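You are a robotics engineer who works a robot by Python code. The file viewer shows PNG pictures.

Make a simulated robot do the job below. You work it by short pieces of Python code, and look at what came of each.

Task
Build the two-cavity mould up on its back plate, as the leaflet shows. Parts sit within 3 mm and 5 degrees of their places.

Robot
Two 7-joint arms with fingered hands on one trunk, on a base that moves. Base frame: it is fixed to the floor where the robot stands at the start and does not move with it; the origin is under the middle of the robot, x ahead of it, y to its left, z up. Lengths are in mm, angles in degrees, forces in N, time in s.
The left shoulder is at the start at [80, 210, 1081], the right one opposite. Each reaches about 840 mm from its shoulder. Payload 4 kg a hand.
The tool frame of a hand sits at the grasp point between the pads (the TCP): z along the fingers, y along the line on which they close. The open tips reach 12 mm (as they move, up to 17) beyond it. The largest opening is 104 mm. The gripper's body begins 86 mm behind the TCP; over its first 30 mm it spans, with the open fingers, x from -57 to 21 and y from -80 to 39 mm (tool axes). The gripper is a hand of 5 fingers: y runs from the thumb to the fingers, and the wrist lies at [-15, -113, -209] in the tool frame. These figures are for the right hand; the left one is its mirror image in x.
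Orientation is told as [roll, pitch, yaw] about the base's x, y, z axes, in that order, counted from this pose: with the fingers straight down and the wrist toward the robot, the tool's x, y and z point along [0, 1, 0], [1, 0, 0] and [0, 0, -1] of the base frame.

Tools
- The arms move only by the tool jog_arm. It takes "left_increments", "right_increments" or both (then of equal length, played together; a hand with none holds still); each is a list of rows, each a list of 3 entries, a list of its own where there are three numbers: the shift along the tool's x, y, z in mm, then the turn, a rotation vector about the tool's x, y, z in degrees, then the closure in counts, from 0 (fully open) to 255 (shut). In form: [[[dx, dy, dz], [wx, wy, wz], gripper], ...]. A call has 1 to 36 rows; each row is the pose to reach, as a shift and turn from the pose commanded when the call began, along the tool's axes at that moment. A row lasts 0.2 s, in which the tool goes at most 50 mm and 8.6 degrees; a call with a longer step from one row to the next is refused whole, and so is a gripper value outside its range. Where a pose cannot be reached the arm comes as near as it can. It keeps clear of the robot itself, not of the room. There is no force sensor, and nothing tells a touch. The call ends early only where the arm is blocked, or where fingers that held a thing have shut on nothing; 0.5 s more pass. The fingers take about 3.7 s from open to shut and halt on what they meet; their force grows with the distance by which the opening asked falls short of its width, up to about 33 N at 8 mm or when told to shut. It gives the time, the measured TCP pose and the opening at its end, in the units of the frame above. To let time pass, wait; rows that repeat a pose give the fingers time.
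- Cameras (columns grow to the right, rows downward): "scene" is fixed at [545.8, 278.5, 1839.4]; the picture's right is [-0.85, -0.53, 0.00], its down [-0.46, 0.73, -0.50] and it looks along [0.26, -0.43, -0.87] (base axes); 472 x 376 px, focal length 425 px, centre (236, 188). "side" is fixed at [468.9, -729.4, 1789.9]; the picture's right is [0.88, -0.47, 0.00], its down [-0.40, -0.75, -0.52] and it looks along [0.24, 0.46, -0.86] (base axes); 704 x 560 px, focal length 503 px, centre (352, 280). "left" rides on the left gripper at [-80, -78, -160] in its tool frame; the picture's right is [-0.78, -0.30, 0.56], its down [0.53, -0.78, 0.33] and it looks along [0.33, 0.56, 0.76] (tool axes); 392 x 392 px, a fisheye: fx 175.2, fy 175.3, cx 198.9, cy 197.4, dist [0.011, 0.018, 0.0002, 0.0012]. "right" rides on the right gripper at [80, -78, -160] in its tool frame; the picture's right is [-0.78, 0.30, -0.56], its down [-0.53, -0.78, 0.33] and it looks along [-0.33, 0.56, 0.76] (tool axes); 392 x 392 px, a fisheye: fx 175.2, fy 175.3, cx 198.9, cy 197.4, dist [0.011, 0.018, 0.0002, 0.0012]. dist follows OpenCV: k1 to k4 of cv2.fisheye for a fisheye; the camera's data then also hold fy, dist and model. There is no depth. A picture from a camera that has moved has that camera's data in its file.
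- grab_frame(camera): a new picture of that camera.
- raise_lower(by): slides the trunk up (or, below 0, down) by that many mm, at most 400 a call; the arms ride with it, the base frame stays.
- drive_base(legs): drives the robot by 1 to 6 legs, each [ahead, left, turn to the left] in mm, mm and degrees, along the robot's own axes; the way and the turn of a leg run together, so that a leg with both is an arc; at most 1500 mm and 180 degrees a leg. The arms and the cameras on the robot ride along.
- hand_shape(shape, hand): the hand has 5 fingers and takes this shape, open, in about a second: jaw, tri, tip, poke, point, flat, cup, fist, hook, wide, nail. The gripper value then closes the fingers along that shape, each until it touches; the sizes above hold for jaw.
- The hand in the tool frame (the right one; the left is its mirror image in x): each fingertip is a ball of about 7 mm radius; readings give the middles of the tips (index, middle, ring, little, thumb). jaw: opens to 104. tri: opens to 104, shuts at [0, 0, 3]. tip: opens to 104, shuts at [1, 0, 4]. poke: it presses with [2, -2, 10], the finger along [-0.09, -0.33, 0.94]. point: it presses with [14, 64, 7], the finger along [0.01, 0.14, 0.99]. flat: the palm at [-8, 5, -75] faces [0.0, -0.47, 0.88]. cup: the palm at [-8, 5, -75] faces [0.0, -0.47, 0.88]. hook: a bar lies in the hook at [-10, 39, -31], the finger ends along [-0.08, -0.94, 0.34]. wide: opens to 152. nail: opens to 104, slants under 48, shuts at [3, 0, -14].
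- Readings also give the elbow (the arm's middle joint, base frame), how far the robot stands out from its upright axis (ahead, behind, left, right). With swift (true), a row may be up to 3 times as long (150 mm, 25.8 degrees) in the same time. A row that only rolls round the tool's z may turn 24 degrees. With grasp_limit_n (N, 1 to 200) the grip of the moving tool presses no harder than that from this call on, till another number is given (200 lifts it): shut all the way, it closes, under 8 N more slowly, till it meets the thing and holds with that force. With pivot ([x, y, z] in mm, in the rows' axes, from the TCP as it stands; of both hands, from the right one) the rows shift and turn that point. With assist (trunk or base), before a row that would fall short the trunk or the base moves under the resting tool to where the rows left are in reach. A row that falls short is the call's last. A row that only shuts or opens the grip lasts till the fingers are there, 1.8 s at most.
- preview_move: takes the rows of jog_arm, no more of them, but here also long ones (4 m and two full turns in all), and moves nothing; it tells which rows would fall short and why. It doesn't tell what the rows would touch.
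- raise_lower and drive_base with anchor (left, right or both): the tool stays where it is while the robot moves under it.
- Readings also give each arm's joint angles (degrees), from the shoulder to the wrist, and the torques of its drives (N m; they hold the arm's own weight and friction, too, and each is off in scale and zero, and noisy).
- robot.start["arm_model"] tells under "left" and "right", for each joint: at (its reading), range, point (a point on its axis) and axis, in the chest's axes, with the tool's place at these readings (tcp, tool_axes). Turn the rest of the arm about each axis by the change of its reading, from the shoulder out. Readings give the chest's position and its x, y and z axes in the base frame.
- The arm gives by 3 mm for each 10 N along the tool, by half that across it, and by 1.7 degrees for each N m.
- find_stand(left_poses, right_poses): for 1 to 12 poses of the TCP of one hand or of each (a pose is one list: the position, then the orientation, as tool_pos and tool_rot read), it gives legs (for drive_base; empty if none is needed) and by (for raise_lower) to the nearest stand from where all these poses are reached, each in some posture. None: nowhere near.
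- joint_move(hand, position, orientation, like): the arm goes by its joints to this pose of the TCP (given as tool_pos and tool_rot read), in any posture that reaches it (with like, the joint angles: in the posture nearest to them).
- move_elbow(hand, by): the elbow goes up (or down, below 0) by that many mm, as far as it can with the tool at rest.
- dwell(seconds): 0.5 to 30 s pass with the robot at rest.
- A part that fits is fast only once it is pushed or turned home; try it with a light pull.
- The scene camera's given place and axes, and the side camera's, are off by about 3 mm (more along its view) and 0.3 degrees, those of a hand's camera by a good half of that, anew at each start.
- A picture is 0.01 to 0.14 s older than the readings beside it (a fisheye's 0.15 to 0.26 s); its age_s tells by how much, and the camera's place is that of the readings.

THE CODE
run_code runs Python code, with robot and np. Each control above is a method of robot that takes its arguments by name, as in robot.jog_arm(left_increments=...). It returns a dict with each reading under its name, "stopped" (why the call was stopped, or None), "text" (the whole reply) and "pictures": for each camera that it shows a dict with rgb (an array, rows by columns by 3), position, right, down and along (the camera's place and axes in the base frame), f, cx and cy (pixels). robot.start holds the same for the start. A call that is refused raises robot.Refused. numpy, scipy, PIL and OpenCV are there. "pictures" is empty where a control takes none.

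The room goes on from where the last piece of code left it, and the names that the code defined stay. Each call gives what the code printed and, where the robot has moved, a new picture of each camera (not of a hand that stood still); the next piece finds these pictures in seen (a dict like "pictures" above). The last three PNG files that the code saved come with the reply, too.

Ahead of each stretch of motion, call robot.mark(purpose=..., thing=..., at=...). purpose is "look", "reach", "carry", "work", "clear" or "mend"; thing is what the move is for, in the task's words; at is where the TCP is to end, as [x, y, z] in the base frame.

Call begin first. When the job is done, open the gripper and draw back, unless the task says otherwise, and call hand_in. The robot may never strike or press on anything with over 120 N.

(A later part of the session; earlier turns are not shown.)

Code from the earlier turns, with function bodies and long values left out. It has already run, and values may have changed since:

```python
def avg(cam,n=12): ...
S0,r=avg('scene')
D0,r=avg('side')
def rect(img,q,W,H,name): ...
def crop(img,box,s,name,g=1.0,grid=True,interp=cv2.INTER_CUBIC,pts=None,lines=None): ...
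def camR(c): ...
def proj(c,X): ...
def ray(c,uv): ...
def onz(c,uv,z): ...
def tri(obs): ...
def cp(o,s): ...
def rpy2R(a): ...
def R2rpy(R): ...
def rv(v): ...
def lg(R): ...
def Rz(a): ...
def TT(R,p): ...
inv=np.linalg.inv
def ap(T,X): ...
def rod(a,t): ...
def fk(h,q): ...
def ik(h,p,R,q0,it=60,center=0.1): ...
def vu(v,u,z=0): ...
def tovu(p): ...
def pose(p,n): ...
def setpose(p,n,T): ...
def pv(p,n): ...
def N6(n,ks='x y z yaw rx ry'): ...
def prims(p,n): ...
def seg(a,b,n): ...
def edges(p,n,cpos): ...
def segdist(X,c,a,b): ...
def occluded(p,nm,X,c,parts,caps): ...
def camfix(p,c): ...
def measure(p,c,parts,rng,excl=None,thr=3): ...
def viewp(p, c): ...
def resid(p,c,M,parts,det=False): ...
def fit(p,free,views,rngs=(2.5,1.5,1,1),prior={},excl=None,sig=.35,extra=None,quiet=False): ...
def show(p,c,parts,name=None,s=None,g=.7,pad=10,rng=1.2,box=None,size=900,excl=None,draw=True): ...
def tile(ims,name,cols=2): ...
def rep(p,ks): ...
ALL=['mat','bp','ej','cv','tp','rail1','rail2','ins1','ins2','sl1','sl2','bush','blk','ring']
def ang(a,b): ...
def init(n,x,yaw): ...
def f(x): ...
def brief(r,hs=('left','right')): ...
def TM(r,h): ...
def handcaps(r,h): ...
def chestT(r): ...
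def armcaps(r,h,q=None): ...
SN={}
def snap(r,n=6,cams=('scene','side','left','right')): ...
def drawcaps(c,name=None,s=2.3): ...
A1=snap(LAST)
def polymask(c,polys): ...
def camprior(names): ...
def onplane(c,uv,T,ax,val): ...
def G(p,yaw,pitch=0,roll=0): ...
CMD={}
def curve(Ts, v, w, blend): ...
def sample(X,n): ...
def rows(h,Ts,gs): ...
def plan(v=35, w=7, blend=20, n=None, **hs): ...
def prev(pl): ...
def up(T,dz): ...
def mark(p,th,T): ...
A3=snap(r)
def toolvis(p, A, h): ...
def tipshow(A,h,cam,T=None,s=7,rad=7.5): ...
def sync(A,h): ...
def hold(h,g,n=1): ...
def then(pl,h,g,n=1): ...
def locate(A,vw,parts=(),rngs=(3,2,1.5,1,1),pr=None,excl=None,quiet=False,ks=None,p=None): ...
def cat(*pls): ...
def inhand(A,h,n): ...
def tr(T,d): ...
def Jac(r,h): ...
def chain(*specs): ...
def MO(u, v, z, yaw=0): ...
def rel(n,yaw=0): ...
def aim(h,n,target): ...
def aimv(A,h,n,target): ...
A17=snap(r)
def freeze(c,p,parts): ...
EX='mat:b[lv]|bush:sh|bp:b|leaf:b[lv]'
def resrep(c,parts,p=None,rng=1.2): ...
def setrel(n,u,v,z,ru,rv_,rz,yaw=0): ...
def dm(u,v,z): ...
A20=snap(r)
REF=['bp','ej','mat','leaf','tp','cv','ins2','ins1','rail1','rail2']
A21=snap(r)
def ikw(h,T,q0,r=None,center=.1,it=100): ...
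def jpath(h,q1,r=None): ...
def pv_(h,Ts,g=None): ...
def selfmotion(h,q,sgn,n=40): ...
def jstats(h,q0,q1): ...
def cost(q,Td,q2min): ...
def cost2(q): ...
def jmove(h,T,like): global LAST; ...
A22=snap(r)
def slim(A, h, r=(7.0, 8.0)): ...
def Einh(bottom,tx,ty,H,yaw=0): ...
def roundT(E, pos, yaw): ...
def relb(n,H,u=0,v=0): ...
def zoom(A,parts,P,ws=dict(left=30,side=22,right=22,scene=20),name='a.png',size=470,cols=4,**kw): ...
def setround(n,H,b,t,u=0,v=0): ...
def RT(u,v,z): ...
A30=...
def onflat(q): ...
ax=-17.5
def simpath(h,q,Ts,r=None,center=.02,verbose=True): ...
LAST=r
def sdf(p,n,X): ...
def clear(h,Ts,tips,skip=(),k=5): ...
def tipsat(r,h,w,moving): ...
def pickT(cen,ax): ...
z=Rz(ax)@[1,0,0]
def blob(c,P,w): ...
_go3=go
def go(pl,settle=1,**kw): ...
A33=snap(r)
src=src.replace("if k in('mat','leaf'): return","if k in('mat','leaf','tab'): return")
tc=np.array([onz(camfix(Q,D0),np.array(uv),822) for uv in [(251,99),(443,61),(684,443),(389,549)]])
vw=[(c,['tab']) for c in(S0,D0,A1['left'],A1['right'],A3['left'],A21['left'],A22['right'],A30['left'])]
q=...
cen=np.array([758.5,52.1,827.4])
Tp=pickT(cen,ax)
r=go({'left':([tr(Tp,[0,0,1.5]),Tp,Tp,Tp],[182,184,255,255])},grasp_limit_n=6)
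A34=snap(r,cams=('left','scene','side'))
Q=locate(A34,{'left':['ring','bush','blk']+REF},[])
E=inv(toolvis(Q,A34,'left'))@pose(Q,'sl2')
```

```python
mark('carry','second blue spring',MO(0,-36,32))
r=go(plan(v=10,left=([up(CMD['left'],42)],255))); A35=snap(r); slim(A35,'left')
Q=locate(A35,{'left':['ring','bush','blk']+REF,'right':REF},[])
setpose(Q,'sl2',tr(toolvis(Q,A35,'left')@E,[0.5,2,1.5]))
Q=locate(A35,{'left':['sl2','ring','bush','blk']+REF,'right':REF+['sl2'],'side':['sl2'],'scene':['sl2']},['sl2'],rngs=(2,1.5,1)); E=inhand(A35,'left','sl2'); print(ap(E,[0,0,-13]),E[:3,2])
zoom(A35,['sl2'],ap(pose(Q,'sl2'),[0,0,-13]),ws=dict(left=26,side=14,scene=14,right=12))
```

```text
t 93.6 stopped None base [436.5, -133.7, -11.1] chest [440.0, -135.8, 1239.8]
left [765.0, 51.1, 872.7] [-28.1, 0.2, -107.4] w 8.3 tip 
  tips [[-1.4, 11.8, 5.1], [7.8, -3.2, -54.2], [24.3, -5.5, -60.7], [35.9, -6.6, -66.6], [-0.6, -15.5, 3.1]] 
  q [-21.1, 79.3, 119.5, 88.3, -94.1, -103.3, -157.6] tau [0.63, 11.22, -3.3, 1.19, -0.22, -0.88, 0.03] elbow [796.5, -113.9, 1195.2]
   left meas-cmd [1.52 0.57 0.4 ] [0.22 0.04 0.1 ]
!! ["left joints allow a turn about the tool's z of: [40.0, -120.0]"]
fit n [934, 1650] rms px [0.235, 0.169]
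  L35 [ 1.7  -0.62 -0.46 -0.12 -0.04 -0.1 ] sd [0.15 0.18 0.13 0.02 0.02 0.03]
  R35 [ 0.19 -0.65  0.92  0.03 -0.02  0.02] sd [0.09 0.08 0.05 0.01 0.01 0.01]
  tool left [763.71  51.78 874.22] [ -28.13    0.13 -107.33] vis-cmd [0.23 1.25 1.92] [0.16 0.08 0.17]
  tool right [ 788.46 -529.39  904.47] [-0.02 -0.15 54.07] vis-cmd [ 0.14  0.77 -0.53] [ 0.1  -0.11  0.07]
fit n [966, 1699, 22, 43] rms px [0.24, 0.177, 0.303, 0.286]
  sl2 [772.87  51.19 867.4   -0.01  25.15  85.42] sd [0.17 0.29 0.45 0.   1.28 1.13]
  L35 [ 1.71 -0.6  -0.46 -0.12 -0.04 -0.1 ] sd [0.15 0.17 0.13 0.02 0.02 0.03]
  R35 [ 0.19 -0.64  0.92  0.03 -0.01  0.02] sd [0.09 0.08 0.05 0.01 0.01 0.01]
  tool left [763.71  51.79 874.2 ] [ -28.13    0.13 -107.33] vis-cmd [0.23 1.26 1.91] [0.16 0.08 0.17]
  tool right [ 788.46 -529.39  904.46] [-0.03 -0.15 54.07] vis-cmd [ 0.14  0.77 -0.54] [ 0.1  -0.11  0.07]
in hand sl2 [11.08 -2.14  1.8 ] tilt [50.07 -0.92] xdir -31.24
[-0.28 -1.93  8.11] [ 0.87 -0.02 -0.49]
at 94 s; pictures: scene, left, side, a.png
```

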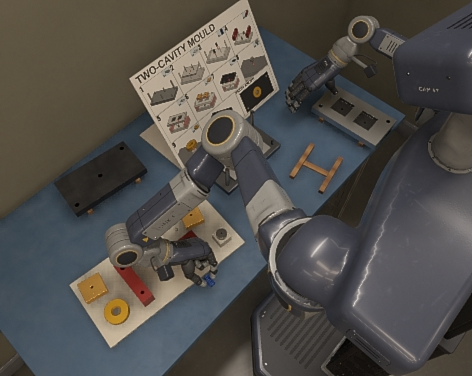

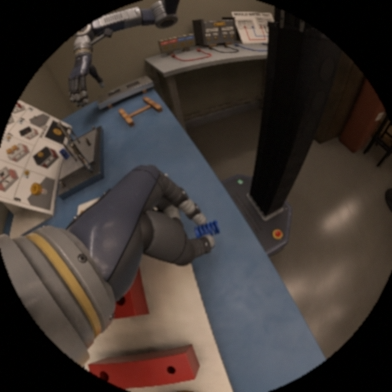

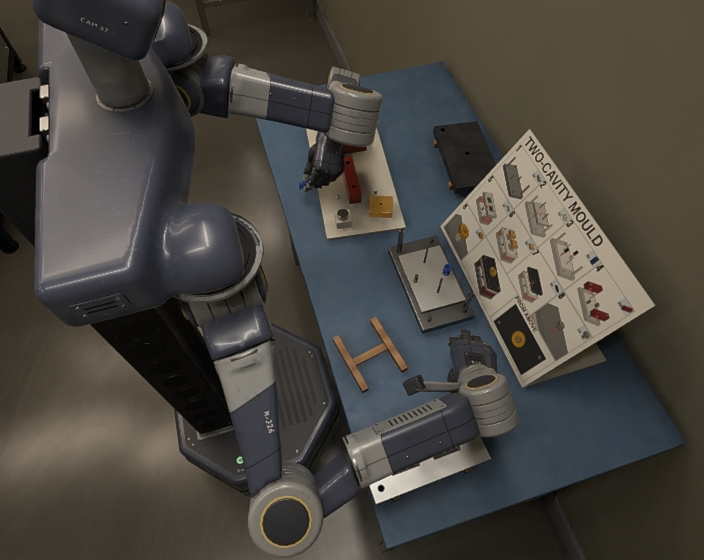

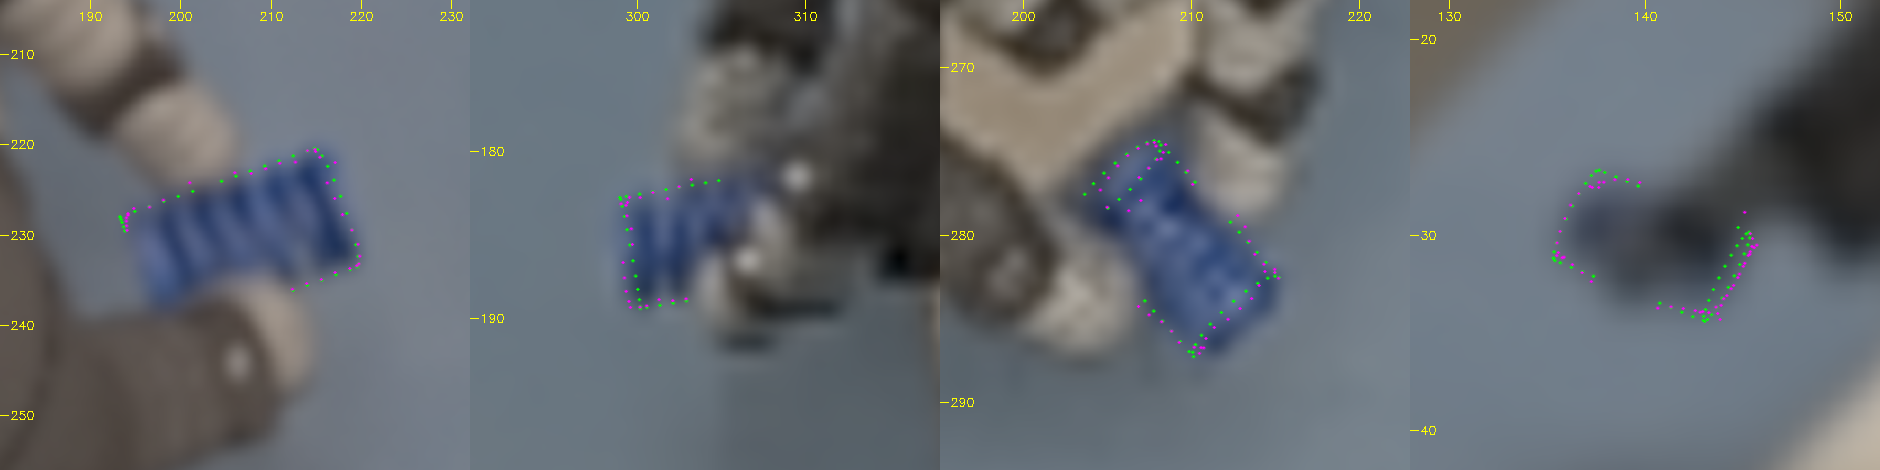

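```python
sync(A35,'left')
Te=roundT(E,MO(0,-36,36+26+10)[:3,3],-122); print(Te[:3,3],R2rpy(Te[:3,:3]))
Ta=up(CMD['left'],65); Tv=G(vu(870,60,965),-112,0,12); Tb=up(Te,45)
pl=plan(v=30,w=6.5,blend=15,left=([Ta,Tv,Tb,Te],255)); clear('left',pl['left'][0],LAST['left_fingertips'],('sl2',),8)
r=go(pl); A36=snap(r); slim(A36,'left')
Q=locate(A36,{'left':REF,'right':REF},[]); setpose(Q,'sl2',toolvis(Q,A36,'left')@E); relb('sl2',26,0,-36)
zoom(A36,['sl2','bp'],MO(0,-36,45)[:3,3],rng=0)
```

```text
[ 851.91 -293.9   902.46] [  60.92    0.92 -122.  ]
bp/idxD 16@19  bp/thD 17@19  ej/thD 31@18  ej/idxD 38@19
t 98.2 stopped None base [436.5, -133.7, -11.1] chest [438.2, -137.3, 1241.9]
left [854.4, -294.8, 896.9] [60.7, 0.9, -122.0] w 7.7 tip 
  tips [[-1.4, 11.8, 5.1], [7.8, -3.2, -54.2], [24.7, -5.7, -61.7], [37.4, -6.5, -67.9], [-0.6, -15.5, 3.1]] 
  q [-93.1, 54.0, 116.1, 101.8, 20.0, -79.2, -171.9] tau [0.69, 9.51, -3.81, 4.04, 1.15, -0.27, 0.05] elbow [478.3, -178.0, 1072.0]
   left meas-cmd [ 2.49 -0.9  -5.56] [0.1 0.2 0. ]
!! ["left joints allow a turn about the tool's z of: [230.0, -170.0]"]
fit n [861, 1315] rms px [0.239, 0.171]
  L36 [ 2.42 -1.12 -0.91 -0.05  0.1  -0.07] sd [0.12 0.07 0.1  0.01 0.02 0.02]
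  R36 [-0.   -0.73  0.79  0.02 -0.03  0.05] sd [0.1  0.09 0.05 0.01 0.02 0.02]
  tool left [ 853.29 -294.71  896.23] [  60.77    0.81 -121.95] vis-cmd [ 1.37 -0.81 -6.23] [-0.02  0.19  0.06]
  tool right [ 788.31 -529.47  904.43] [-0.06 -0.15 54.06] vis-cmd [-0.01  0.69 -0.57] [ 0.09 -0.13  0.06]
sl2 bottom du -0.54 dv 1.45 z 39.75 top du -0.51 dv 1.53 z 65.75
at 98 s; pictures: scene, left, side, a.png
```

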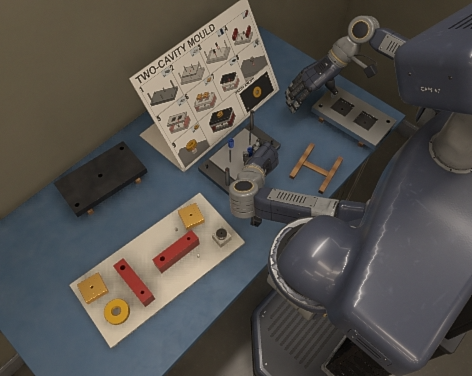

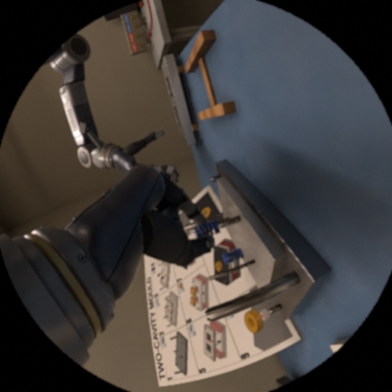

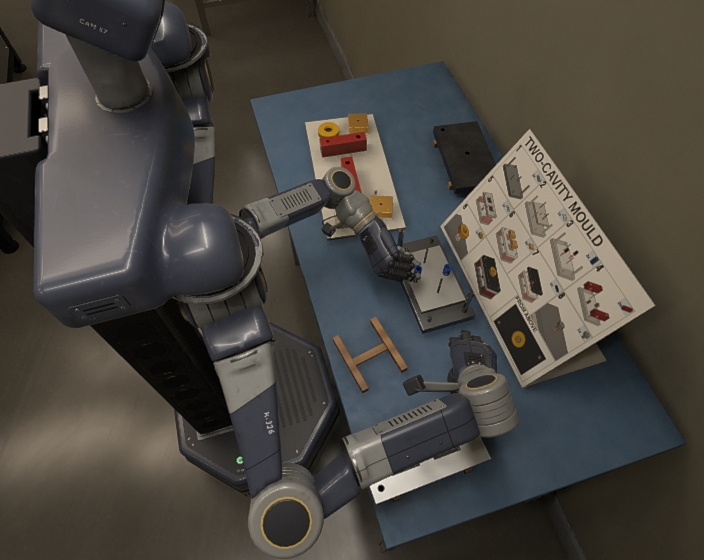

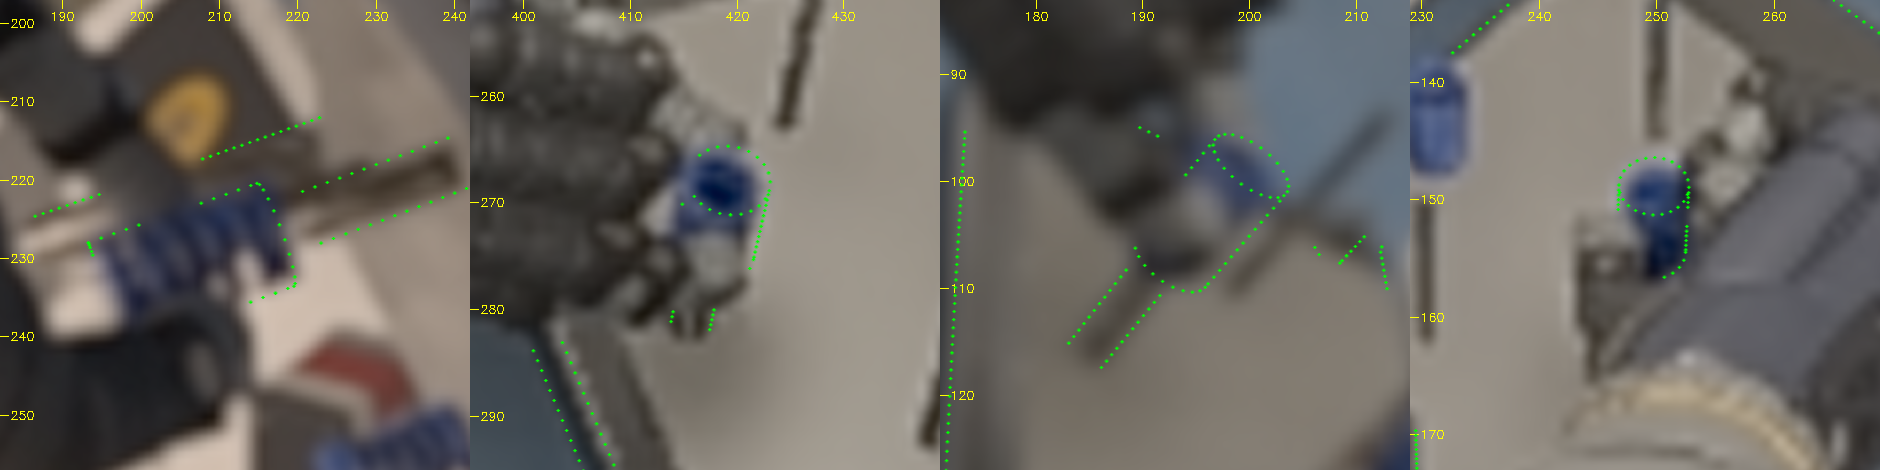

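```python
setround('sl2',26,(-.2,-.3,39.7),(-.2,-.3),0,-36); T0=pose(Q,'sl2')
for vw in({'left':['sl2']+REF,'scene':['sl2']},{'left':['sl2']+REF,'side':['sl2']},{'left':['sl2']+REF,'side':['sl2'],'scene':['sl2'],'right':['sl2']+REF}):
    setpose(Q,'sl2',T0); Q=locate(A36,vw,['sl2'],quiet=True,rngs=(1,1,1),pr={'sl2.z':1,'sl2.rx':2,'sl2.ry':2}); relb('sl2',26,0,-36)
def dark(c,P,w):
    cc=camfix(Q,c); u=proj(cc,P)
    for i in range(3):
        yy,xx=np.mgrid[int(u[1])-5:int(u[1])+6,int(u[0])-5:int(u[0])+6]; a=c['avg'][yy,xx,0]; m=np.hypot(xx+.5-u[0],yy+.5-u[1])<w
        f=np.clip(np.percentile(a[m],75)-a,0,None)*m; u=np.array([(f*xx).sum(),(f*yy).sum()])/f.sum()+.5
    return cc,u
X,e=tri([dark(A36[k],pose(Q,'sl2')[:3,3],2.8) for k in('side','scene')]); print(ap(inv(pose(Q,'bp')),X),e)
zoom(A36,['sl2','bp'],MO(0,-36,50)[:3,3],ws=dict(left=25,side=12,right=14,scene=12),rng=0)
```

```text
sl2 bottom du 0.26 dv -0.10 z 39.02 top du 0.15 dv -0.47 z 65.01
sl2 bottom du 0.02 dv 0.06 z 38.97 top du -0.21 dv -0.07 z 64.97
sl2 bottom du 0.14 dv -0.10 z 38.83 top du -0.41 dv -0.30 z 64.83
[-0.32 37.27 62.03] [-0.65  0.37 -0.43 -0.39]
at 98 s; pictures: a.png
```

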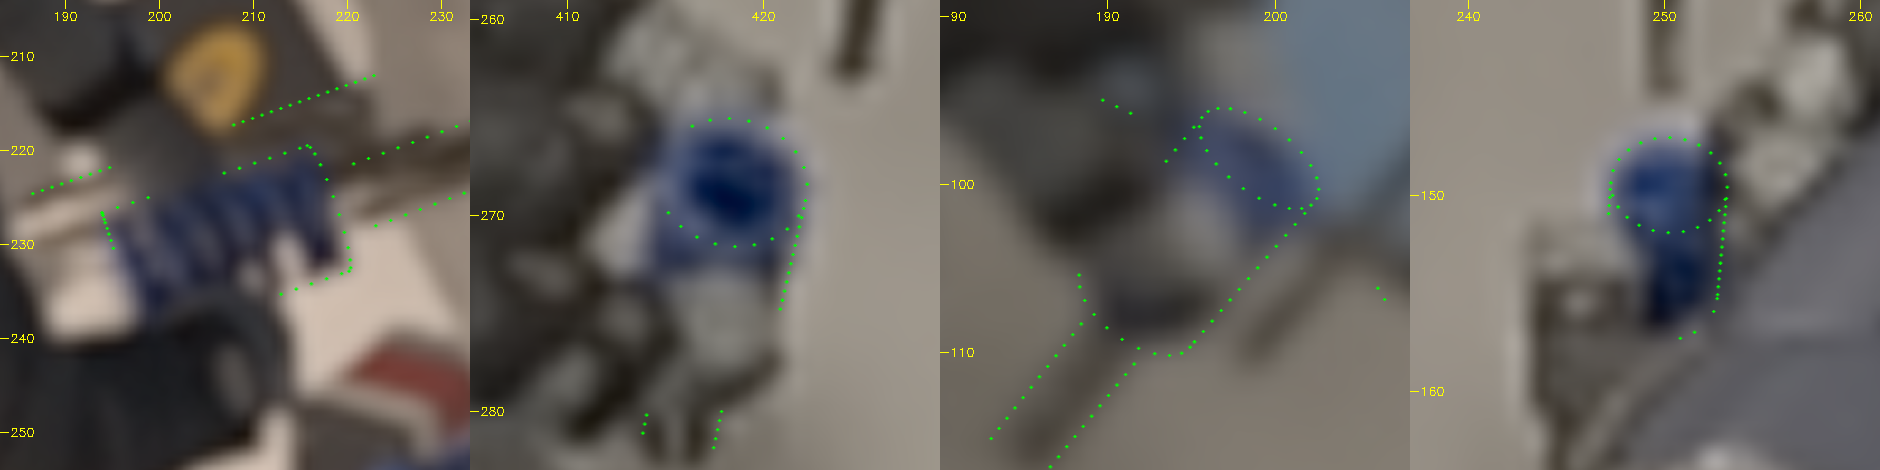

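```python
import inspect
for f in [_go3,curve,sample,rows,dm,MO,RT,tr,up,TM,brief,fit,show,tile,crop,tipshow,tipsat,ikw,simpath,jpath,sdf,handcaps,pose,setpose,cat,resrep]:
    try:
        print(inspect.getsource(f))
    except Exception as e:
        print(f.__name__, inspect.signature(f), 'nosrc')
print(EX, ALL)
zoom(A36,['bp','ej','sl2','sl1'],pose(Q,'sl2')[:3,3]-[0,0,20],rng=0)
```

```text
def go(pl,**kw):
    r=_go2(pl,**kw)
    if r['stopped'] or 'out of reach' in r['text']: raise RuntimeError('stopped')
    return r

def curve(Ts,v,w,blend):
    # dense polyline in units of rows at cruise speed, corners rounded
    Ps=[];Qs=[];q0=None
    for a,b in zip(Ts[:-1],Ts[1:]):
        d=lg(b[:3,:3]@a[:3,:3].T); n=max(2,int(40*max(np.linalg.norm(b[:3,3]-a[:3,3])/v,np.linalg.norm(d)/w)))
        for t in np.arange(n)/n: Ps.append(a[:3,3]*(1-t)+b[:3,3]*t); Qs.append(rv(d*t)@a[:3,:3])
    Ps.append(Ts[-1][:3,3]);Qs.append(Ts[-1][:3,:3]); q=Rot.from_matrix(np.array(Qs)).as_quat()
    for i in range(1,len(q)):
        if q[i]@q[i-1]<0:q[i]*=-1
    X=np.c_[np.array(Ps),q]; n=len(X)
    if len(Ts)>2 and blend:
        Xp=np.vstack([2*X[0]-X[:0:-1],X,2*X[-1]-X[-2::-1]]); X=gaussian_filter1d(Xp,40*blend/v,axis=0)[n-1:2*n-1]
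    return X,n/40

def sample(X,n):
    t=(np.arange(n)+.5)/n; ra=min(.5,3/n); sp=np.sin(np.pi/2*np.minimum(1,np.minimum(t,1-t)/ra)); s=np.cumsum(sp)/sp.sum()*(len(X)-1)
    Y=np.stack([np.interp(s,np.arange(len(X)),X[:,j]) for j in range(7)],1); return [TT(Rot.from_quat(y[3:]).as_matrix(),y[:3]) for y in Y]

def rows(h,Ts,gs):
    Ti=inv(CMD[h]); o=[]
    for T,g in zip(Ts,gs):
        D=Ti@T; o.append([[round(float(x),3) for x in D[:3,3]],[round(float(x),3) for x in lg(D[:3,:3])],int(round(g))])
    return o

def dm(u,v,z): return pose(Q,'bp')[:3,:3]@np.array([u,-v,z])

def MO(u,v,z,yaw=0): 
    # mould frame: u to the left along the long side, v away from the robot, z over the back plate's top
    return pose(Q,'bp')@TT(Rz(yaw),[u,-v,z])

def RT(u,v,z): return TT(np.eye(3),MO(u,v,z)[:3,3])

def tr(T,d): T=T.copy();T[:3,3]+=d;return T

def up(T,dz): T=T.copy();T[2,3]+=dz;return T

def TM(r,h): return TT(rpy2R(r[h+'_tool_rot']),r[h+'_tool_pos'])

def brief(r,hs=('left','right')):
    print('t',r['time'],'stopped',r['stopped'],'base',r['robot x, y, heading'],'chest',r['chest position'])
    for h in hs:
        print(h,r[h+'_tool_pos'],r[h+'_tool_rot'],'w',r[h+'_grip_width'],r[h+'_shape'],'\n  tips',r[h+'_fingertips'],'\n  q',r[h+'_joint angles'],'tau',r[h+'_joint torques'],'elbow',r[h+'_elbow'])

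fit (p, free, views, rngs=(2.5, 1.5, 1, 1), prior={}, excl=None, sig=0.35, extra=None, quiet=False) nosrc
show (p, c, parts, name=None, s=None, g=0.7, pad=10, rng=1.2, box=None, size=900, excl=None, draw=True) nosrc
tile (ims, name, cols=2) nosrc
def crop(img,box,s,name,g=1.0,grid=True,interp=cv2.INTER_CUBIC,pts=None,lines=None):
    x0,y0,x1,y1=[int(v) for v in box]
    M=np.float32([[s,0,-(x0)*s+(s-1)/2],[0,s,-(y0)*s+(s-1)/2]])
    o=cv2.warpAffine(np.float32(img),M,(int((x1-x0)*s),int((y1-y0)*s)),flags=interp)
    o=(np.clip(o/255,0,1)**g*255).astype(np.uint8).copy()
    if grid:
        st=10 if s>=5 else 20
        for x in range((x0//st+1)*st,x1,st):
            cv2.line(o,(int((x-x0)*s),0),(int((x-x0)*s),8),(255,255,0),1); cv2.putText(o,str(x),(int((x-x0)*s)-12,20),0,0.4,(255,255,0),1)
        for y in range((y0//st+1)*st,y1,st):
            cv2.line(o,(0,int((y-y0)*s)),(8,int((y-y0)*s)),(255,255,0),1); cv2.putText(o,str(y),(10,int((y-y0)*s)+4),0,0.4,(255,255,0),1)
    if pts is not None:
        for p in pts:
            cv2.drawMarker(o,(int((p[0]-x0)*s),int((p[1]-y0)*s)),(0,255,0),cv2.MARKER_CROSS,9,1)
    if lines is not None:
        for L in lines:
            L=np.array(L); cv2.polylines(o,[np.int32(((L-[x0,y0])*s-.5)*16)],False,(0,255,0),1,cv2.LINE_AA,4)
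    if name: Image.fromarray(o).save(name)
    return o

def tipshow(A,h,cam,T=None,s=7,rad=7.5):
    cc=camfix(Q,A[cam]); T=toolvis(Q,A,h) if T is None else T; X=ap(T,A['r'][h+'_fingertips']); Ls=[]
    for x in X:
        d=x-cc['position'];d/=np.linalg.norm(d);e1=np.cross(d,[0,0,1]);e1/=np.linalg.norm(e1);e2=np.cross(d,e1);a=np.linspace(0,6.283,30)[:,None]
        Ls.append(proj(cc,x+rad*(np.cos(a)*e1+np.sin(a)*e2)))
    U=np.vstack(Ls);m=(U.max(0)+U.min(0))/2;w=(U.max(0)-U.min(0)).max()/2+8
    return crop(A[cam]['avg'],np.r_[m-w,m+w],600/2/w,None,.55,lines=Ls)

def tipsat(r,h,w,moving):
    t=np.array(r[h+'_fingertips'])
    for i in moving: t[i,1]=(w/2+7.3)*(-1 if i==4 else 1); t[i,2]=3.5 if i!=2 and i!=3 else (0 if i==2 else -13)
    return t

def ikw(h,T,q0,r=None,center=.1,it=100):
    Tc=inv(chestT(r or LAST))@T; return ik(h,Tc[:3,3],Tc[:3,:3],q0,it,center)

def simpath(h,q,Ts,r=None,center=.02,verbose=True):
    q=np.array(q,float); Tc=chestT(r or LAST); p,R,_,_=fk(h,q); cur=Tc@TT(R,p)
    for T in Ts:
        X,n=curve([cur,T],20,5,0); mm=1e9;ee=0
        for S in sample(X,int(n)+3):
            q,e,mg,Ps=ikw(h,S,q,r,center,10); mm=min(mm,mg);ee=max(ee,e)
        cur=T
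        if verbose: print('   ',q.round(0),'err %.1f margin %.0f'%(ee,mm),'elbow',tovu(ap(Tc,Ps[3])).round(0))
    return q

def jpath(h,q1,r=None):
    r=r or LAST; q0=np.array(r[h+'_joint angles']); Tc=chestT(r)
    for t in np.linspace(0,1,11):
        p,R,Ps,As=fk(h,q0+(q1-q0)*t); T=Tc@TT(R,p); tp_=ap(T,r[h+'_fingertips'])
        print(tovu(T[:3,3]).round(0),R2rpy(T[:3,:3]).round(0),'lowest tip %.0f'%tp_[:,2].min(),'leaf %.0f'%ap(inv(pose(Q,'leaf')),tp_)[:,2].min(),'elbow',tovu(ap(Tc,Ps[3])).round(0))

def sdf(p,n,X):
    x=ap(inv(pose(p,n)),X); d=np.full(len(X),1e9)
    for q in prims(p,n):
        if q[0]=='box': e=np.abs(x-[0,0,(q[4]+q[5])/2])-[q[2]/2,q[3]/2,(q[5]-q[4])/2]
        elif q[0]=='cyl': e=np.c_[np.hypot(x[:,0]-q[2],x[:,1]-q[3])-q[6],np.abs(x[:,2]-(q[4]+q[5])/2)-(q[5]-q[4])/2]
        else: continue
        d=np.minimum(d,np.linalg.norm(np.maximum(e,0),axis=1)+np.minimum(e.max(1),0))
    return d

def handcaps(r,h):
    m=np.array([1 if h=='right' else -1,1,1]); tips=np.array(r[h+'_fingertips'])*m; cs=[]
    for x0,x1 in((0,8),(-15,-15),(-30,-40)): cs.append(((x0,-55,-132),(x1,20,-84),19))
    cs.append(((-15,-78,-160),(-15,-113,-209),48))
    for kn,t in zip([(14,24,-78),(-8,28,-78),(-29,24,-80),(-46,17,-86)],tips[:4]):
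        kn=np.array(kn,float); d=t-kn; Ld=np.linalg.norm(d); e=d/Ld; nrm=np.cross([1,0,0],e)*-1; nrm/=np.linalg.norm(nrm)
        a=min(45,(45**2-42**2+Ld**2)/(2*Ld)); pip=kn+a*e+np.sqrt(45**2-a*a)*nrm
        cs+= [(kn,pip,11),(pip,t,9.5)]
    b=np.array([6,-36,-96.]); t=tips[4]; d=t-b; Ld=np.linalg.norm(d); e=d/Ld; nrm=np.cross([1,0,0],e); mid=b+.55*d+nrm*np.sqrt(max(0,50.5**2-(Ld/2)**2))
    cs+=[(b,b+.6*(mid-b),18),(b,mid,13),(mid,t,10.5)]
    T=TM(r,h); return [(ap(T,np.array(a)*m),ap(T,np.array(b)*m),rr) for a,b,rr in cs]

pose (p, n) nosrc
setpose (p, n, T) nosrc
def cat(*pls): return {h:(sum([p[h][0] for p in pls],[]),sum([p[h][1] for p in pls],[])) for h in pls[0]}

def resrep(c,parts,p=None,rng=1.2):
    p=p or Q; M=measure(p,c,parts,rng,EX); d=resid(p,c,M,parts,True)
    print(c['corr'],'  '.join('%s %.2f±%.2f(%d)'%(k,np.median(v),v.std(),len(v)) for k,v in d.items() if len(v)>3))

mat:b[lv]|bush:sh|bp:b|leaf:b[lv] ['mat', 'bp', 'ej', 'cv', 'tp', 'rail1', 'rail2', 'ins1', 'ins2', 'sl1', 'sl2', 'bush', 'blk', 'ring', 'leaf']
at 98 s; pictures: a.png
```

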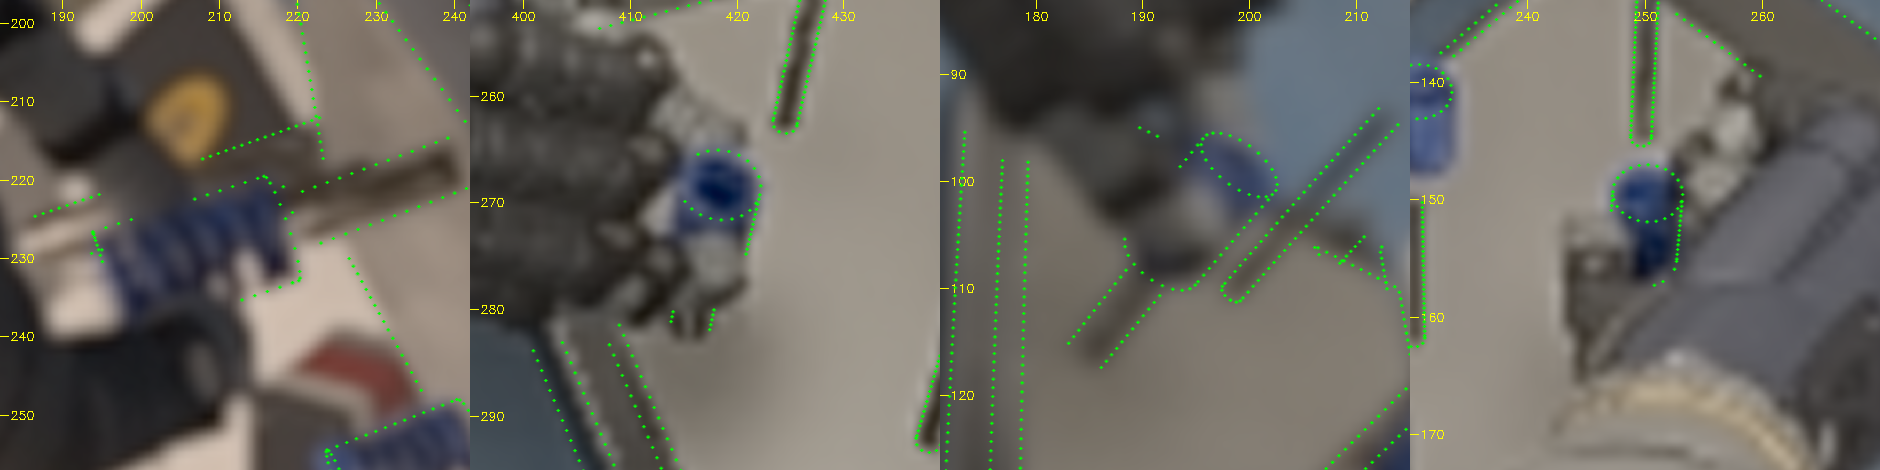

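```python
relb('sl2',26,0,-36)
T1=tr(CMD['left'],dm(0,.3,-11))
mark('carry','spring',tr(CMD['left'],dm(0,.3,-24)))
r=go(plan(v=5,left=([T1],None)),settle=2)
A37=snap(r); slim(A37,'left')
Q['sl2.z']-=11
Q=locate(A37,{'left':REF,'right':REF},[],quiet=True)
zoom(A37,['bp','ej','sl2','sl1'],pose(Q,'sl2')[:3,3]-[0,0,14],rng=0)
print(toolvis(Q,A37,'left')[:3,3]-toolvis(Q,A36,'left')[:3,3])
```

```text
sl2 bottom du 0.14 dv -0.10 z 38.83 top du -0.41 dv -0.30 z 64.83
t 99.6 stopped None base [436.5, -133.7, -11.1] chest [438.1, -137.2, 1241.5]
left [854.0, -295.8, 888.3] [60.7, 0.9, -122.0] w 7.9 tip 
  tips [[-1.4, 11.8, 5.1], [7.8, -3.2, -54.2], [24.7, -5.7, -61.7], [37.4, -6.5, -67.9], [-0.6, -15.5, 3.1]] 
  q [-96.9, 47.1, 113.8, 100.3, 25.3, -75.7, -166.7] tau [0.93, 7.8, -3.49, 4.11, 1.22, -0.09, 0.03] elbow [466.4, -154.0, 1040.9]
   left meas-cmd [ 1.79 -1.84 -3.16] [0.1 0.2 0. ]
!! ["left joints allow a turn about the tool's z of: [230.0, -180.0]"]
[ -0.27  -0.15 -10.02]
at 100 s; pictures: scene, left, side, a.png
```

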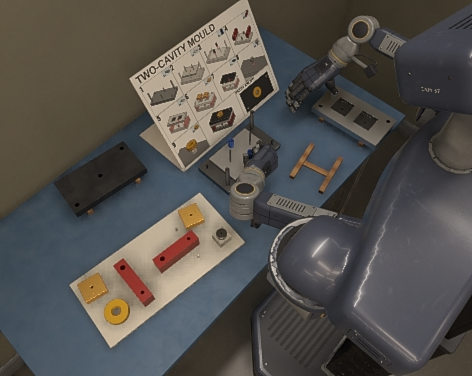

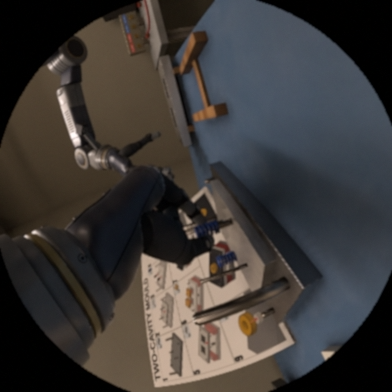

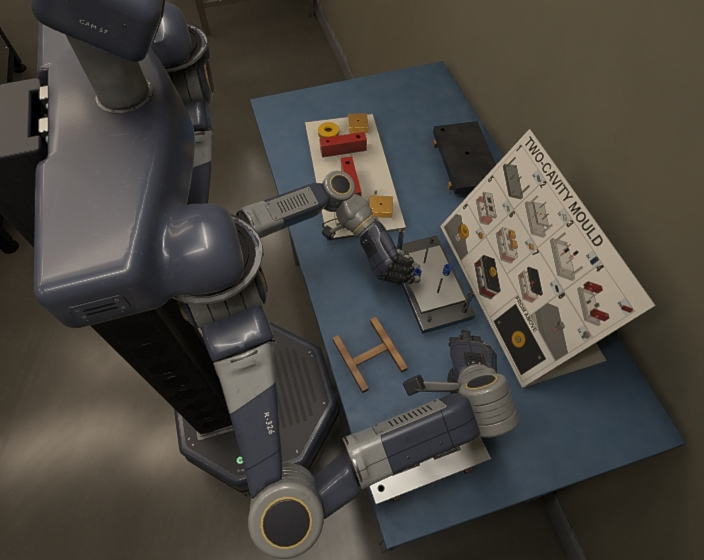

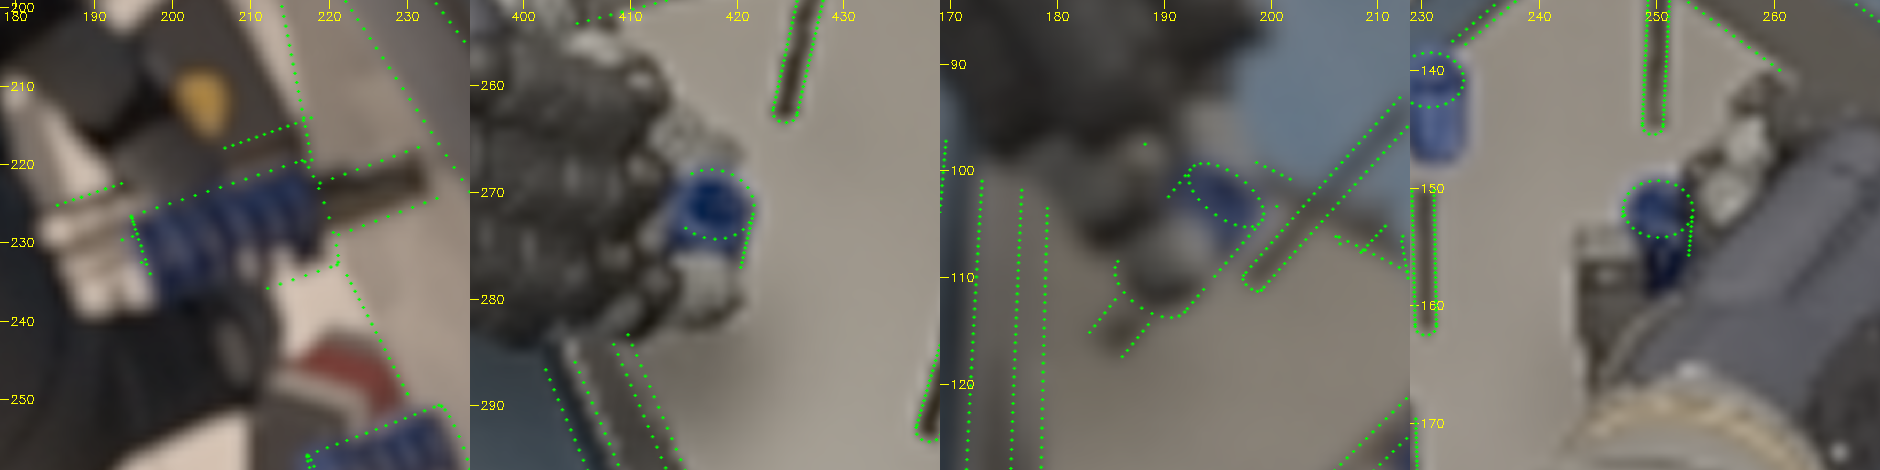

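```python
Tv=toolvis(Q,A37,'left')
clear('left',[tr(Tv,[0,0,-15])],A37['r']['left_fingertips'],skip=['sl2'],k=8)
for j in robot.start['arm_model']['left']['joints'] if 'joints' in robot.start['arm_model']['left'] else []: print(j)
print(robot.start['arm_model']['left'].keys() if isinstance(robot.start['arm_model']['left'],dict) else robot.start['arm_model']['left'])
qL=LAST['left_joint angles']
def rp(n,yaw,dz=-12): return G(pose(Q,n)[:3,3]+[0,0,dz],yaw)
def mp(u,v,z,yaw,pitch=0): return G(MO(u,v,z)[:3,3],yaw,pitch)
print('to rail2'); q1=simpath('left',qL,[up(CMD['left'],55),G(vu(880,50,960),-112,0,10),rp('rail2',-17,70),rp('rail2',-17)])
print('A: right pos -101'); q2=simpath('left',q1,[rp('rail2',-17,120),mp(-93,0,120,-101),mp(-93,0,28,-101),mp(-93,0,120,-101),rp('rail1',-10,100),rp('rail1',74,70),rp('rail1',74),rp('rail1',-10,120),mp(93,0,120,-101),mp(93,0,28,-101)])
print('B: left pos 79'); q3=simpath('left',q1,[rp('rail2',-17,120),mp(93,0,120,79),mp(93,0,28,79),mp(93,0,120,79),rp('rail1',74,70),rp('rail1',74),rp('rail1',74,120),mp(-93,0,120,79),mp(-93,0,28,79)])
print('C: rail1 first -106'); q4=simpath('left',qL,[up(CMD['left'],55),G(vu(880,50,960),-112,0,10),rp('rail1',-106,70),rp('rail1',-106),rp('rail1',-106,120),mp(-93,0,120,-101),mp(-93,0,28,-101),mp(-93,0,120,-101),rp('rail2',-17,70),rp('rail2',-17),rp('rail2',-17,120),mp(93,0,120,79),mp(93,0,28,79)])
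```

```text
bp/thD -1@0  bp/idxD 1@0  ej/idxD 7@0  ej/thD 8@0  ej/thP 29@0  ej/idxP 33@0  bp/thP 34@0  bp/idxP 34@0
dict_keys(['at', 'range', 'point', 'axis', 'slides', 'tcp', 'tool_axes'])
to rail2
    [ -98.   44.  104.  108.   23.  -79. -153.] err 0.0 margin 7 elbow [ 483.  -46. 1029.]
    [ -50.   66.   85.  100.  -36. -115. -140.] err 94.5 margin 0 elbow [ 693.  -63. 1120.]
    [-46.  85. 114. 126. -33. -78. -99.] err 17.7 margin 0 elbow [ 729.  -67. 1223.]
    [ -47.   71.  125.  117.  -17.  -73. -101.] err 0.0 margin 21 elbow [ 718.  -62. 1157.]
A: right pos -101
    [-48.  84. 100. 129. -42. -86. -90.] err 0.0 margin 18 elbow [ 717.  -75. 1211.]
    [-63.  82.  93.  60. -47. -83. -92.] err 0.0 margin 18 elbow [ 651. -113. 1200.]
    [-60.  72.  95.  52. -40. -75. -95.] err 0.0 margin 32 elbow [ 659.  -97. 1151.]
    [-63.  80.  90.  60. -44. -85. -91.] err 0.0 margin 30 elbow [ 650. -112. 1189.]
    [-21.  78.  98. 115. -39. -91. -94.] err 0.0 margin 21 elbow [ 800.   36. 1183.]
    [-44.  84. 106. 106. -98. -43.  31.] err 0.0 margin 25 elbow [ 733.  -63. 1215.]
    [-45.  71. 113.  99. -89. -40.  36.] err 0.0 margin 34 elbow [ 724.  -54. 1151.]
    [ -21.   64.   84.  116.  -30. -103.  -80.] err 0.0 margin 12 elbow [ 778.   47. 1108.]
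    [ -52.   71.   83.   81.  -36. -109. -110.] err 0.0 margin 4 elbow [ 694.  -74. 1143.]
    [ -51.   64.   91.   74.  -31.  -98. -115.] err 0.0 margin 7 elbow [ 688.  -61. 1110.]
B: left pos 79
    [-48.  84. 100. 129. -42. -86. -90.] err 0.0 margin 18 elbow [ 717.  -75. 1211.]
    [ -69.   80.   90.   60. -118.  -91.  100.] err 0.0 margin 17 elbow [ 622. -122. 1189.]
    [ -66.   70.   91.   52. -111.  -87.  107.] err 0.0 margin 24 elbow [ 630. -105. 1139.]
    [ -69.   77.   85.   60. -113.  -94.   98.] err 0.0 margin 21 elbow [ 622. -119. 1174.]
    [-48.  66.  93. 106. -84. -61.  31.] err 0.0 margin 22 elbow [ 704.  -56. 1122.]
    [-50.  56. 102.  99. -77. -55.  39.] err 0.0 margin 41 elbow [ 682.  -44. 1080.]
    [-46.  69.  85. 109. -88. -68.  27.] err 0.0 margin 38 elbow [ 713.  -54. 1133.]
    [ -38.   85.   83.    2. -101. -115.  156.] err 237.4 margin 0 elbow [ 757.  -39. 1213.]
    [ -34.   77.   81.    2. -101. -109.  164.] err 316.5 margin 0 elbow [ 763.  -21. 1173.]
C: rail1 first -106
    [ -98.   44.  104.  108.   23.  -79. -153.] err 0.0 margin 7 elbow [ 483.  -46. 1029.]
    [ -50.   66.   85.  100.  -36. -115. -140.] err 94.5 margin 0 elbow [ 693.  -63. 1120.]
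    [   1.   84.  102.   72.  -81. -113. -168.] err 19.3 margin 0 elbow [ 832.  146. 1216.]
    [   4.   77.  109.   65.  -78. -103. -168.] err 0.0 margin 3 elbow [ 828.  162. 1181.]
    [   1.   94.  104.   74.  -91. -114. -168.] err 0.0 margin 1 elbow [ 832.  146. 1267.]
    [-61.  91. 110.  60. -63. -75. -98.] err 0.0 margin 2 elbow [ 662. -111. 1256.]
    [ -58.   79.  110.   52.  -53.  -69. -100.] err 0.0 margin 34 elbow [ 672. -101. 1191.]
    [-62.  87. 101.  60. -55. -80. -95.] err 0.0 margin 35 elbow [ 656. -114. 1229.]
    [-49.  78. 110. 126. -31. -82. -93.] err 0.0 margin 21 elbow [ 713.  -73. 1184.]
    [-50.  67. 123. 117. -15. -75. -95.] err 0.0 margin 21 elbow [ 699.  -66. 1133.]
    [-49.  78.  97. 129. -40. -90. -86.] err 0.0 margin 18 elbow [ 712.  -75. 1184.]
    [ -69.   79.   88.   60. -116.  -92.   99.] err 0.0 margin 17 elbow [ 622. -121. 1185.]
    [ -66.   69.   90.   52. -110.  -87.  107.] err 0.0 margin 23 elbow [ 629. -104. 1136.]
at 100 s; pictures: none, as the robot has not moved
```

```python
print(robot.start['arm_model']['left']['range'])
for k,A in SN.items():
    r_=A['r']
    for h in ('right','left'):
        if (h=='right' and k<18) or (h=='left' and k>=16): print(k,h,r_[h+'_shape'],r_[h+'_grip_width'],r_[h+'_tool_rot'],r_[h+'_fingertips'])
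print(prims(Q,'rail2')); print(prims(Q,'bp')); print(prims(Q,'ej')); print(prims(Q,'cv')); print(prims(Q,'tp'))
```

```text
[[-107.0, 107.0], [-66.0, 124.0], [-147.0, 147.0], [2.0, 147.0], [-164.0, 164.0], [-115.0, 115.0], [-172.0, 172.0]]
1 right jaw 103.8 [0.1, 0.2, -10.9] [[6.8, 58.4, 2.9], [-10.9, 58.4, 4.2], [-27.8, 58.7, 0.0], [-43.4, 57.7, -18.7], [0.5, -58.9, 2.9]]
2 right wide 151.4 [0.1, 0.1, -10.9] [[6.3, 83.4, -13.8], [-11.0, 82.9, -12.8], [-27.6, 83.6, -17.3], [-45.9, 77.2, -38.4], [-0.5, -84.2, -15.8]]
3 right wide 119.4 [0.0, 0.0, 90.7] [[5.8, 66.8, -1.8], [-11.8, 66.8, -1.0], [-27.6, 68.6, -5.1], [-42.5, 64.6, -25.2], [-0.3, -67.9, -2.9]]
4 right wide 117.9 [0.0, 0.0, 90.7] [[6.6, 65.0, -0.8], [-10.1, 64.9, 0.0], [-28.2, 65.8, -4.1], [-43.1, 64.0, -24.0], [0.2, -66.6, -1.9]]
5 right wide 90.6 [0.1, 0.1, 90.7] [[5.6, 52.2, 4.2], [-11.0, 53.4, 3.5], [-27.9, 53.1, 0.3], [-41.8, 48.7, -14.2], [0.1, -57.5, 1.8]]
6 right wide 65.8 [0.1, -0.1, 90.6] [[5.9, 41.1, 4.0], [-10.5, 41.1, 3.6], [-27.9, 42.0, -0.1], [-42.3, 40.5, -11.8], [-0.3, -40.1, 2.9]]
7 right wide 116.1 [-0.2, 0.0, 92.8] [[5.0, 63.4, 0.8], [-10.6, 66.1, -0.8], [-29.0, 67.2, -4.4], [-44.3, 64.5, -24.4], [-0.7, -66.7, -2.8]]
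8 right wide 92.6 [-0.3, 0.7, 92.9] [[6.1, 53.3, 3.6], [-11.4, 54.2, 4.1], [-27.0, 53.9, 0.6], [-41.8, 44.7, -12.7], [0.2, -57.7, 2.5]]
9 right wide 97.7 [-0.2, 0.1, 92.9] [[5.9, 47.8, 3.9], [-11.1, 47.0, 4.5], [-27.1, 47.0, -0.3], [-43.2, 48.5, -14.3], [-0.5, -57.6, 1.8]]
10 right wide 115.9 [-0.2, -1.2, 94.7] [[6.8, 64.3, 0.2], [-11.7, 67.0, -1.3], [-27.6, 68.0, -4.9], [-42.2, 65.6, -24.9], [-0.5, -67.9, -2.8]]
11 right wide 91.8 [-0.1, -0.5, 94.7] [[6.0, 52.1, 4.0], [-11.6, 51.6, 3.8], [-28.1, 51.6, 0.4], [-43.1, 49.2, -15.0], [-0.5, -59.0, 0.6]]
12 right wide 98.5 [-0.2, -0.6, 91.9] [[5.3, 51.4, 4.5], [-11.2, 50.9, 4.5], [-26.8, 51.4, -0.1], [-43.1, 49.2, -15.0], [0.7, -59.8, 1.5]]
13 right wide 92.0 [0.2, -0.9, 91.8] [[5.3, 51.9, 4.6], [-11.5, 51.0, 5.5], [-26.8, 51.4, -0.1], [-43.1, 49.2, -15.0], [-1.7, -59.6, 1.0]]
14 right wide 113.3 [-0.1, -7.3, 91.3] [[6.0, 62.8, 0.0], [-11.5, 63.4, 2.0], [-28.0, 64.0, -2.6], [-42.7, 61.7, -22.2], [-0.3, -64.1, -0.4]]
15 right wide 93.9 [0.0, -6.9, 91.4] [[6.1, 57.3, 3.4], [-11.2, 56.2, 4.4], [-27.7, 55.9, 0.6], [-42.6, 51.2, -16.3], [0.6, -54.8, 3.1]]
16 right wide 93.7 [0.0, -7.2, 91.3] [[6.1, 57.3, 3.4], [-11.2, 56.2, 4.4], [-27.2, 57.1, 0.7], [-42.6, 51.2, -16.3], [0.7, -53.8, 2.8]]
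16 left tri 33.3 [0.1, -0.2, -74.9] [[-9.0, 24.1, 4.0], [9.1, 24.7, 4.5], [24.6, -6.8, -55.0], [36.8, -8.0, -62.1], [0.2, -24.7, 3.7]]
17 right wide 93.6 [-0.2, -7.7, -11.3] [[6.1, 57.3, 3.4], [-11.2, 56.2, 4.4], [-26.6, 56.5, 0.3], [-42.1, 52.2, -16.0], [0.7, -53.8, 2.8]]
17 left tri 33.3 [0.1, -0.3, -74.9] [[-9.0, 24.1, 4.0], [9.1, 24.7, 4.5], [24.6, -6.8, -55.0], [36.8, -8.0, -62.1], [0.2, -24.7, 3.7]]
18 left tri 33.3 [0.1, -0.2, -74.9] [[-9.0, 24.1, 4.0], [9.1, 24.7, 4.5], [24.6, -6.8, -55.0], [36.8, -8.0, -62.1], [0.2, -24.7, 3.7]]
19 left tri 33.3 [0.1, -0.2, -74.9] [[-9.0, 24.1, 4.0], [9.1, 24.7, 4.5], [24.6, -6.8, -55.0], [36.8, -8.0, -62.1], [0.2, -24.7, 3.7]]
20 left tri 33.3 [0.1, -0.3, -74.9] [[-9.0, 24.1, 4.0], [9.1, 24.7, 4.5], [24.6, -6.8, -55.0], [36.8, -8.0, -62.1], [0.2, -24.7, 3.7]]
21 left tri 33.3 [0.1, -0.3, -74.8] [[-9.0, 24.1, 4.0], [9.1, 24.7, 4.5], [24.6, -6.8, -55.0], [36.8, -8.0, -62.1], [0.2, -24.7, 3.7]]
22 left tri 34.4 [-0.2, 0.0, -75.0] [[-9.0, 24.1, 4.0], [9.1, 24.7, 4.5], [24.6, -6.8, -55.0], [36.8, -8.0, -62.1], [-0.1, -26.5, 2.5]]
23 left tri 3.4 [-0.1, 0.0, -75.0] [[-9.3, 14.6, 4.0], [10.1, -3.0, 1.2], [24.0, -7.0, -61.9], [35.3, -7.9, -68.5], [0.9, -9.8, 1.5]]
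24 left tri 2.1 [-0.1, 0.1, -75.0] [[-9.3, 14.4, 5.5], [9.0, -3.3, 1.4], [24.7, -5.1, -65.1], [38.0, -5.8, -70.3], [0.5, -10.3, 2.1]]
25 left tri 2.4 [-4.2, -3.9, -98.0] [[-8.1, 14.6, 3.9], [9.3, -3.9, -0.1], [25.0, -3.7, -65.2], [38.0, -5.8, -70.3], [-1.0, -10.7, 3.0]]
26 left tri 2.5 [-2.8, -2.7, -98.1] [[-8.1, 14.6, 3.9], [9.3, -3.9, -0.1], [25.0, -3.7, -65.2], [38.0, -5.8, -70.3], [-1.0, -10.7, 3.0]]
27 left tri 2.5 [-2.9, -2.6, -98.1] [[-8.1, 14.6, 3.9], [9.3, -3.9, -0.1], [25.0, -3.7, -65.2], [38.0, -5.8, -70.3], [-0.4, -10.4, 3.3]]
28 left tri 33.0 [11.1, 0.2, -77.8] [[-9.1, 24.3, 4.2], [9.1, 23.4, 4.5], [24.9, -6.9, -55.4], [36.9, -9.0, -61.0], [-0.5, -24.9, 3.1]]
29 left tri 33.2 [11.0, 0.2, -72.9] [[-8.5, 22.4, 3.9], [9.1, 23.4, 4.5], [24.9, -6.9, -55.4], [36.9, -9.0, -61.0], [-0.5, -24.9, 3.1]]
30 left tri 0.0 [11.0, 0.2, -72.9] [[-8.7, 4.1, 3.4], [9.2, 2.6, 3.6], [25.6, -6.6, -60.6], [35.0, -7.4, -67.7], [0.4, -5.2, 2.4]]
31 left tip 35.6 [-28.2, 0.2, -107.5] [[0.2, 23.5, 4.1], [9.0, -4.7, -47.1], [25.3, -7.1, -55.4], [35.1, -8.1, -61.5], [0.1, -24.7, 3.0]]
32 left tip 35.6 [-28.2, 0.2, -107.5] [[0.2, 23.5, 4.1], [9.0, -4.7, -47.1], [25.3, -7.1, -55.4], [35.1, -8.1, -61.5], [0.1, -24.7, 3.0]]
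33 left tip 29.2 [-28.1, 0.2, -107.5] [[0.0, 21.7, 3.7], [9.0, -4.7, -47.1], [25.3, -7.1, -55.4], [36.8, -7.4, -61.3], [0.0, -22.8, 2.1]]
34 left tip 8.4 [-28.2, 0.2, -107.4] [[-1.1, 11.5, 3.8], [8.4, -3.3, -55.8], [24.2, -6.4, -63.6], [35.9, -6.5, -69.5], [-0.6, -15.5, 3.1]]
35 left tip 8.3 [-28.1, 0.2, -107.4] [[-1.4, 11.8, 5.1], [7.8, -3.2, -54.2], [24.3, -5.5, -60.7], [35.9, -6.6, -66.6], [-0.6, -15.5, 3.1]]
36 left tip 7.7 [60.7, 0.9, -122.0] [[-1.4, 11.8, 5.1], [7.8, -3.2, -54.2], [24.7, -5.7, -61.7], [37.4, -6.5, -67.9], [-0.6, -15.5, 3.1]]
37 left tip 7.9 [60.7, 0.9, -122.0] [[-1.4, 11.8, 5.1], [7.8, -3.2, -54.2], [24.7, -5.7, -61.7], [37.4, -6.5, -67.9], [-0.6, -15.5, 3.1]]
[('box', 'b', np.float64(119.81908487639974), np.float64(29.743075559153667), -40, 0), ('hole', 'hb', 40, 0, 0, np.float64(6.3865370513968145)), ('hole', 'hs', -40, 0, 0, np.float64(4.415245255884709))]
[('box', 'b', np.float64(220.0), np.float64(120.0), -20, 0), ('cyl', 'pil0', 93, 40, 0, 77, 6), ('cyl', 'pil1', -93, -40, 0, 77, 6), ('cyl', 'g0', 0, 36, 0, 36, 4), ('cyl', 'g1', 0, -36, 0, 36, 4), ('cyl', 'dw0', 93, -40, 0, 12, 4), ('cyl', 'dw1', -93, 40, 0, 12, 4)]
[('box', 'b', np.float64(147.42539151935603), np.float64(100.18033303617602), -12, 0), ('cyl', 'pin0', 40, 0, 0, 58, np.float64(2.5210327669965245)), ('cyl', 'pin1', -40, 0, 0, 58, np.float64(2.5210327669965245)), ('hole', 'h0', 0, 36, 0, np.float64(4.3887471196884364)), ('hole', 'h1', 0, -36, 0, np.float64(4.3887471196884364))]
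[('box', 'b', np.float64(220.48803848482558), np.float64(120.15811814787119), -20, 0), ('hole', 'h0', 93, 40, 0, np.float64(6.043568103065159)), ('hole', 'h1', -93, -40, 0, np.float64(6.043568103065159)), ('rect', 'pk0', 40, 0, np.float64(53.22429444623009), np.float64(56.0697626236567), 0), ('rect', 'pk1', -40, 0, np.float64(53.22429444623009), np.float64(56.0697626236567), 0), ('hole', 'e0', 40, 0, -10, np.float64(3.7710538857046747)), ('hole', 'e1', -40, 0, -10, np.float64(3.7710538857046747))]
[('box', 'b', np.float64(220.52758564610753), np.float64(120.42174161573186), -22, 0), ('hole', 'h0', 93, 40, 0, np.float64(6.197181806143117)), ('hole', 'h1', -93, -40, 0, np.float64(6.197181806143117)), ('hole', 'c', 0, 0, 0, np.float64(6.30268333330016))]
at 100 s; pictures: none, as the robot has not moved
```

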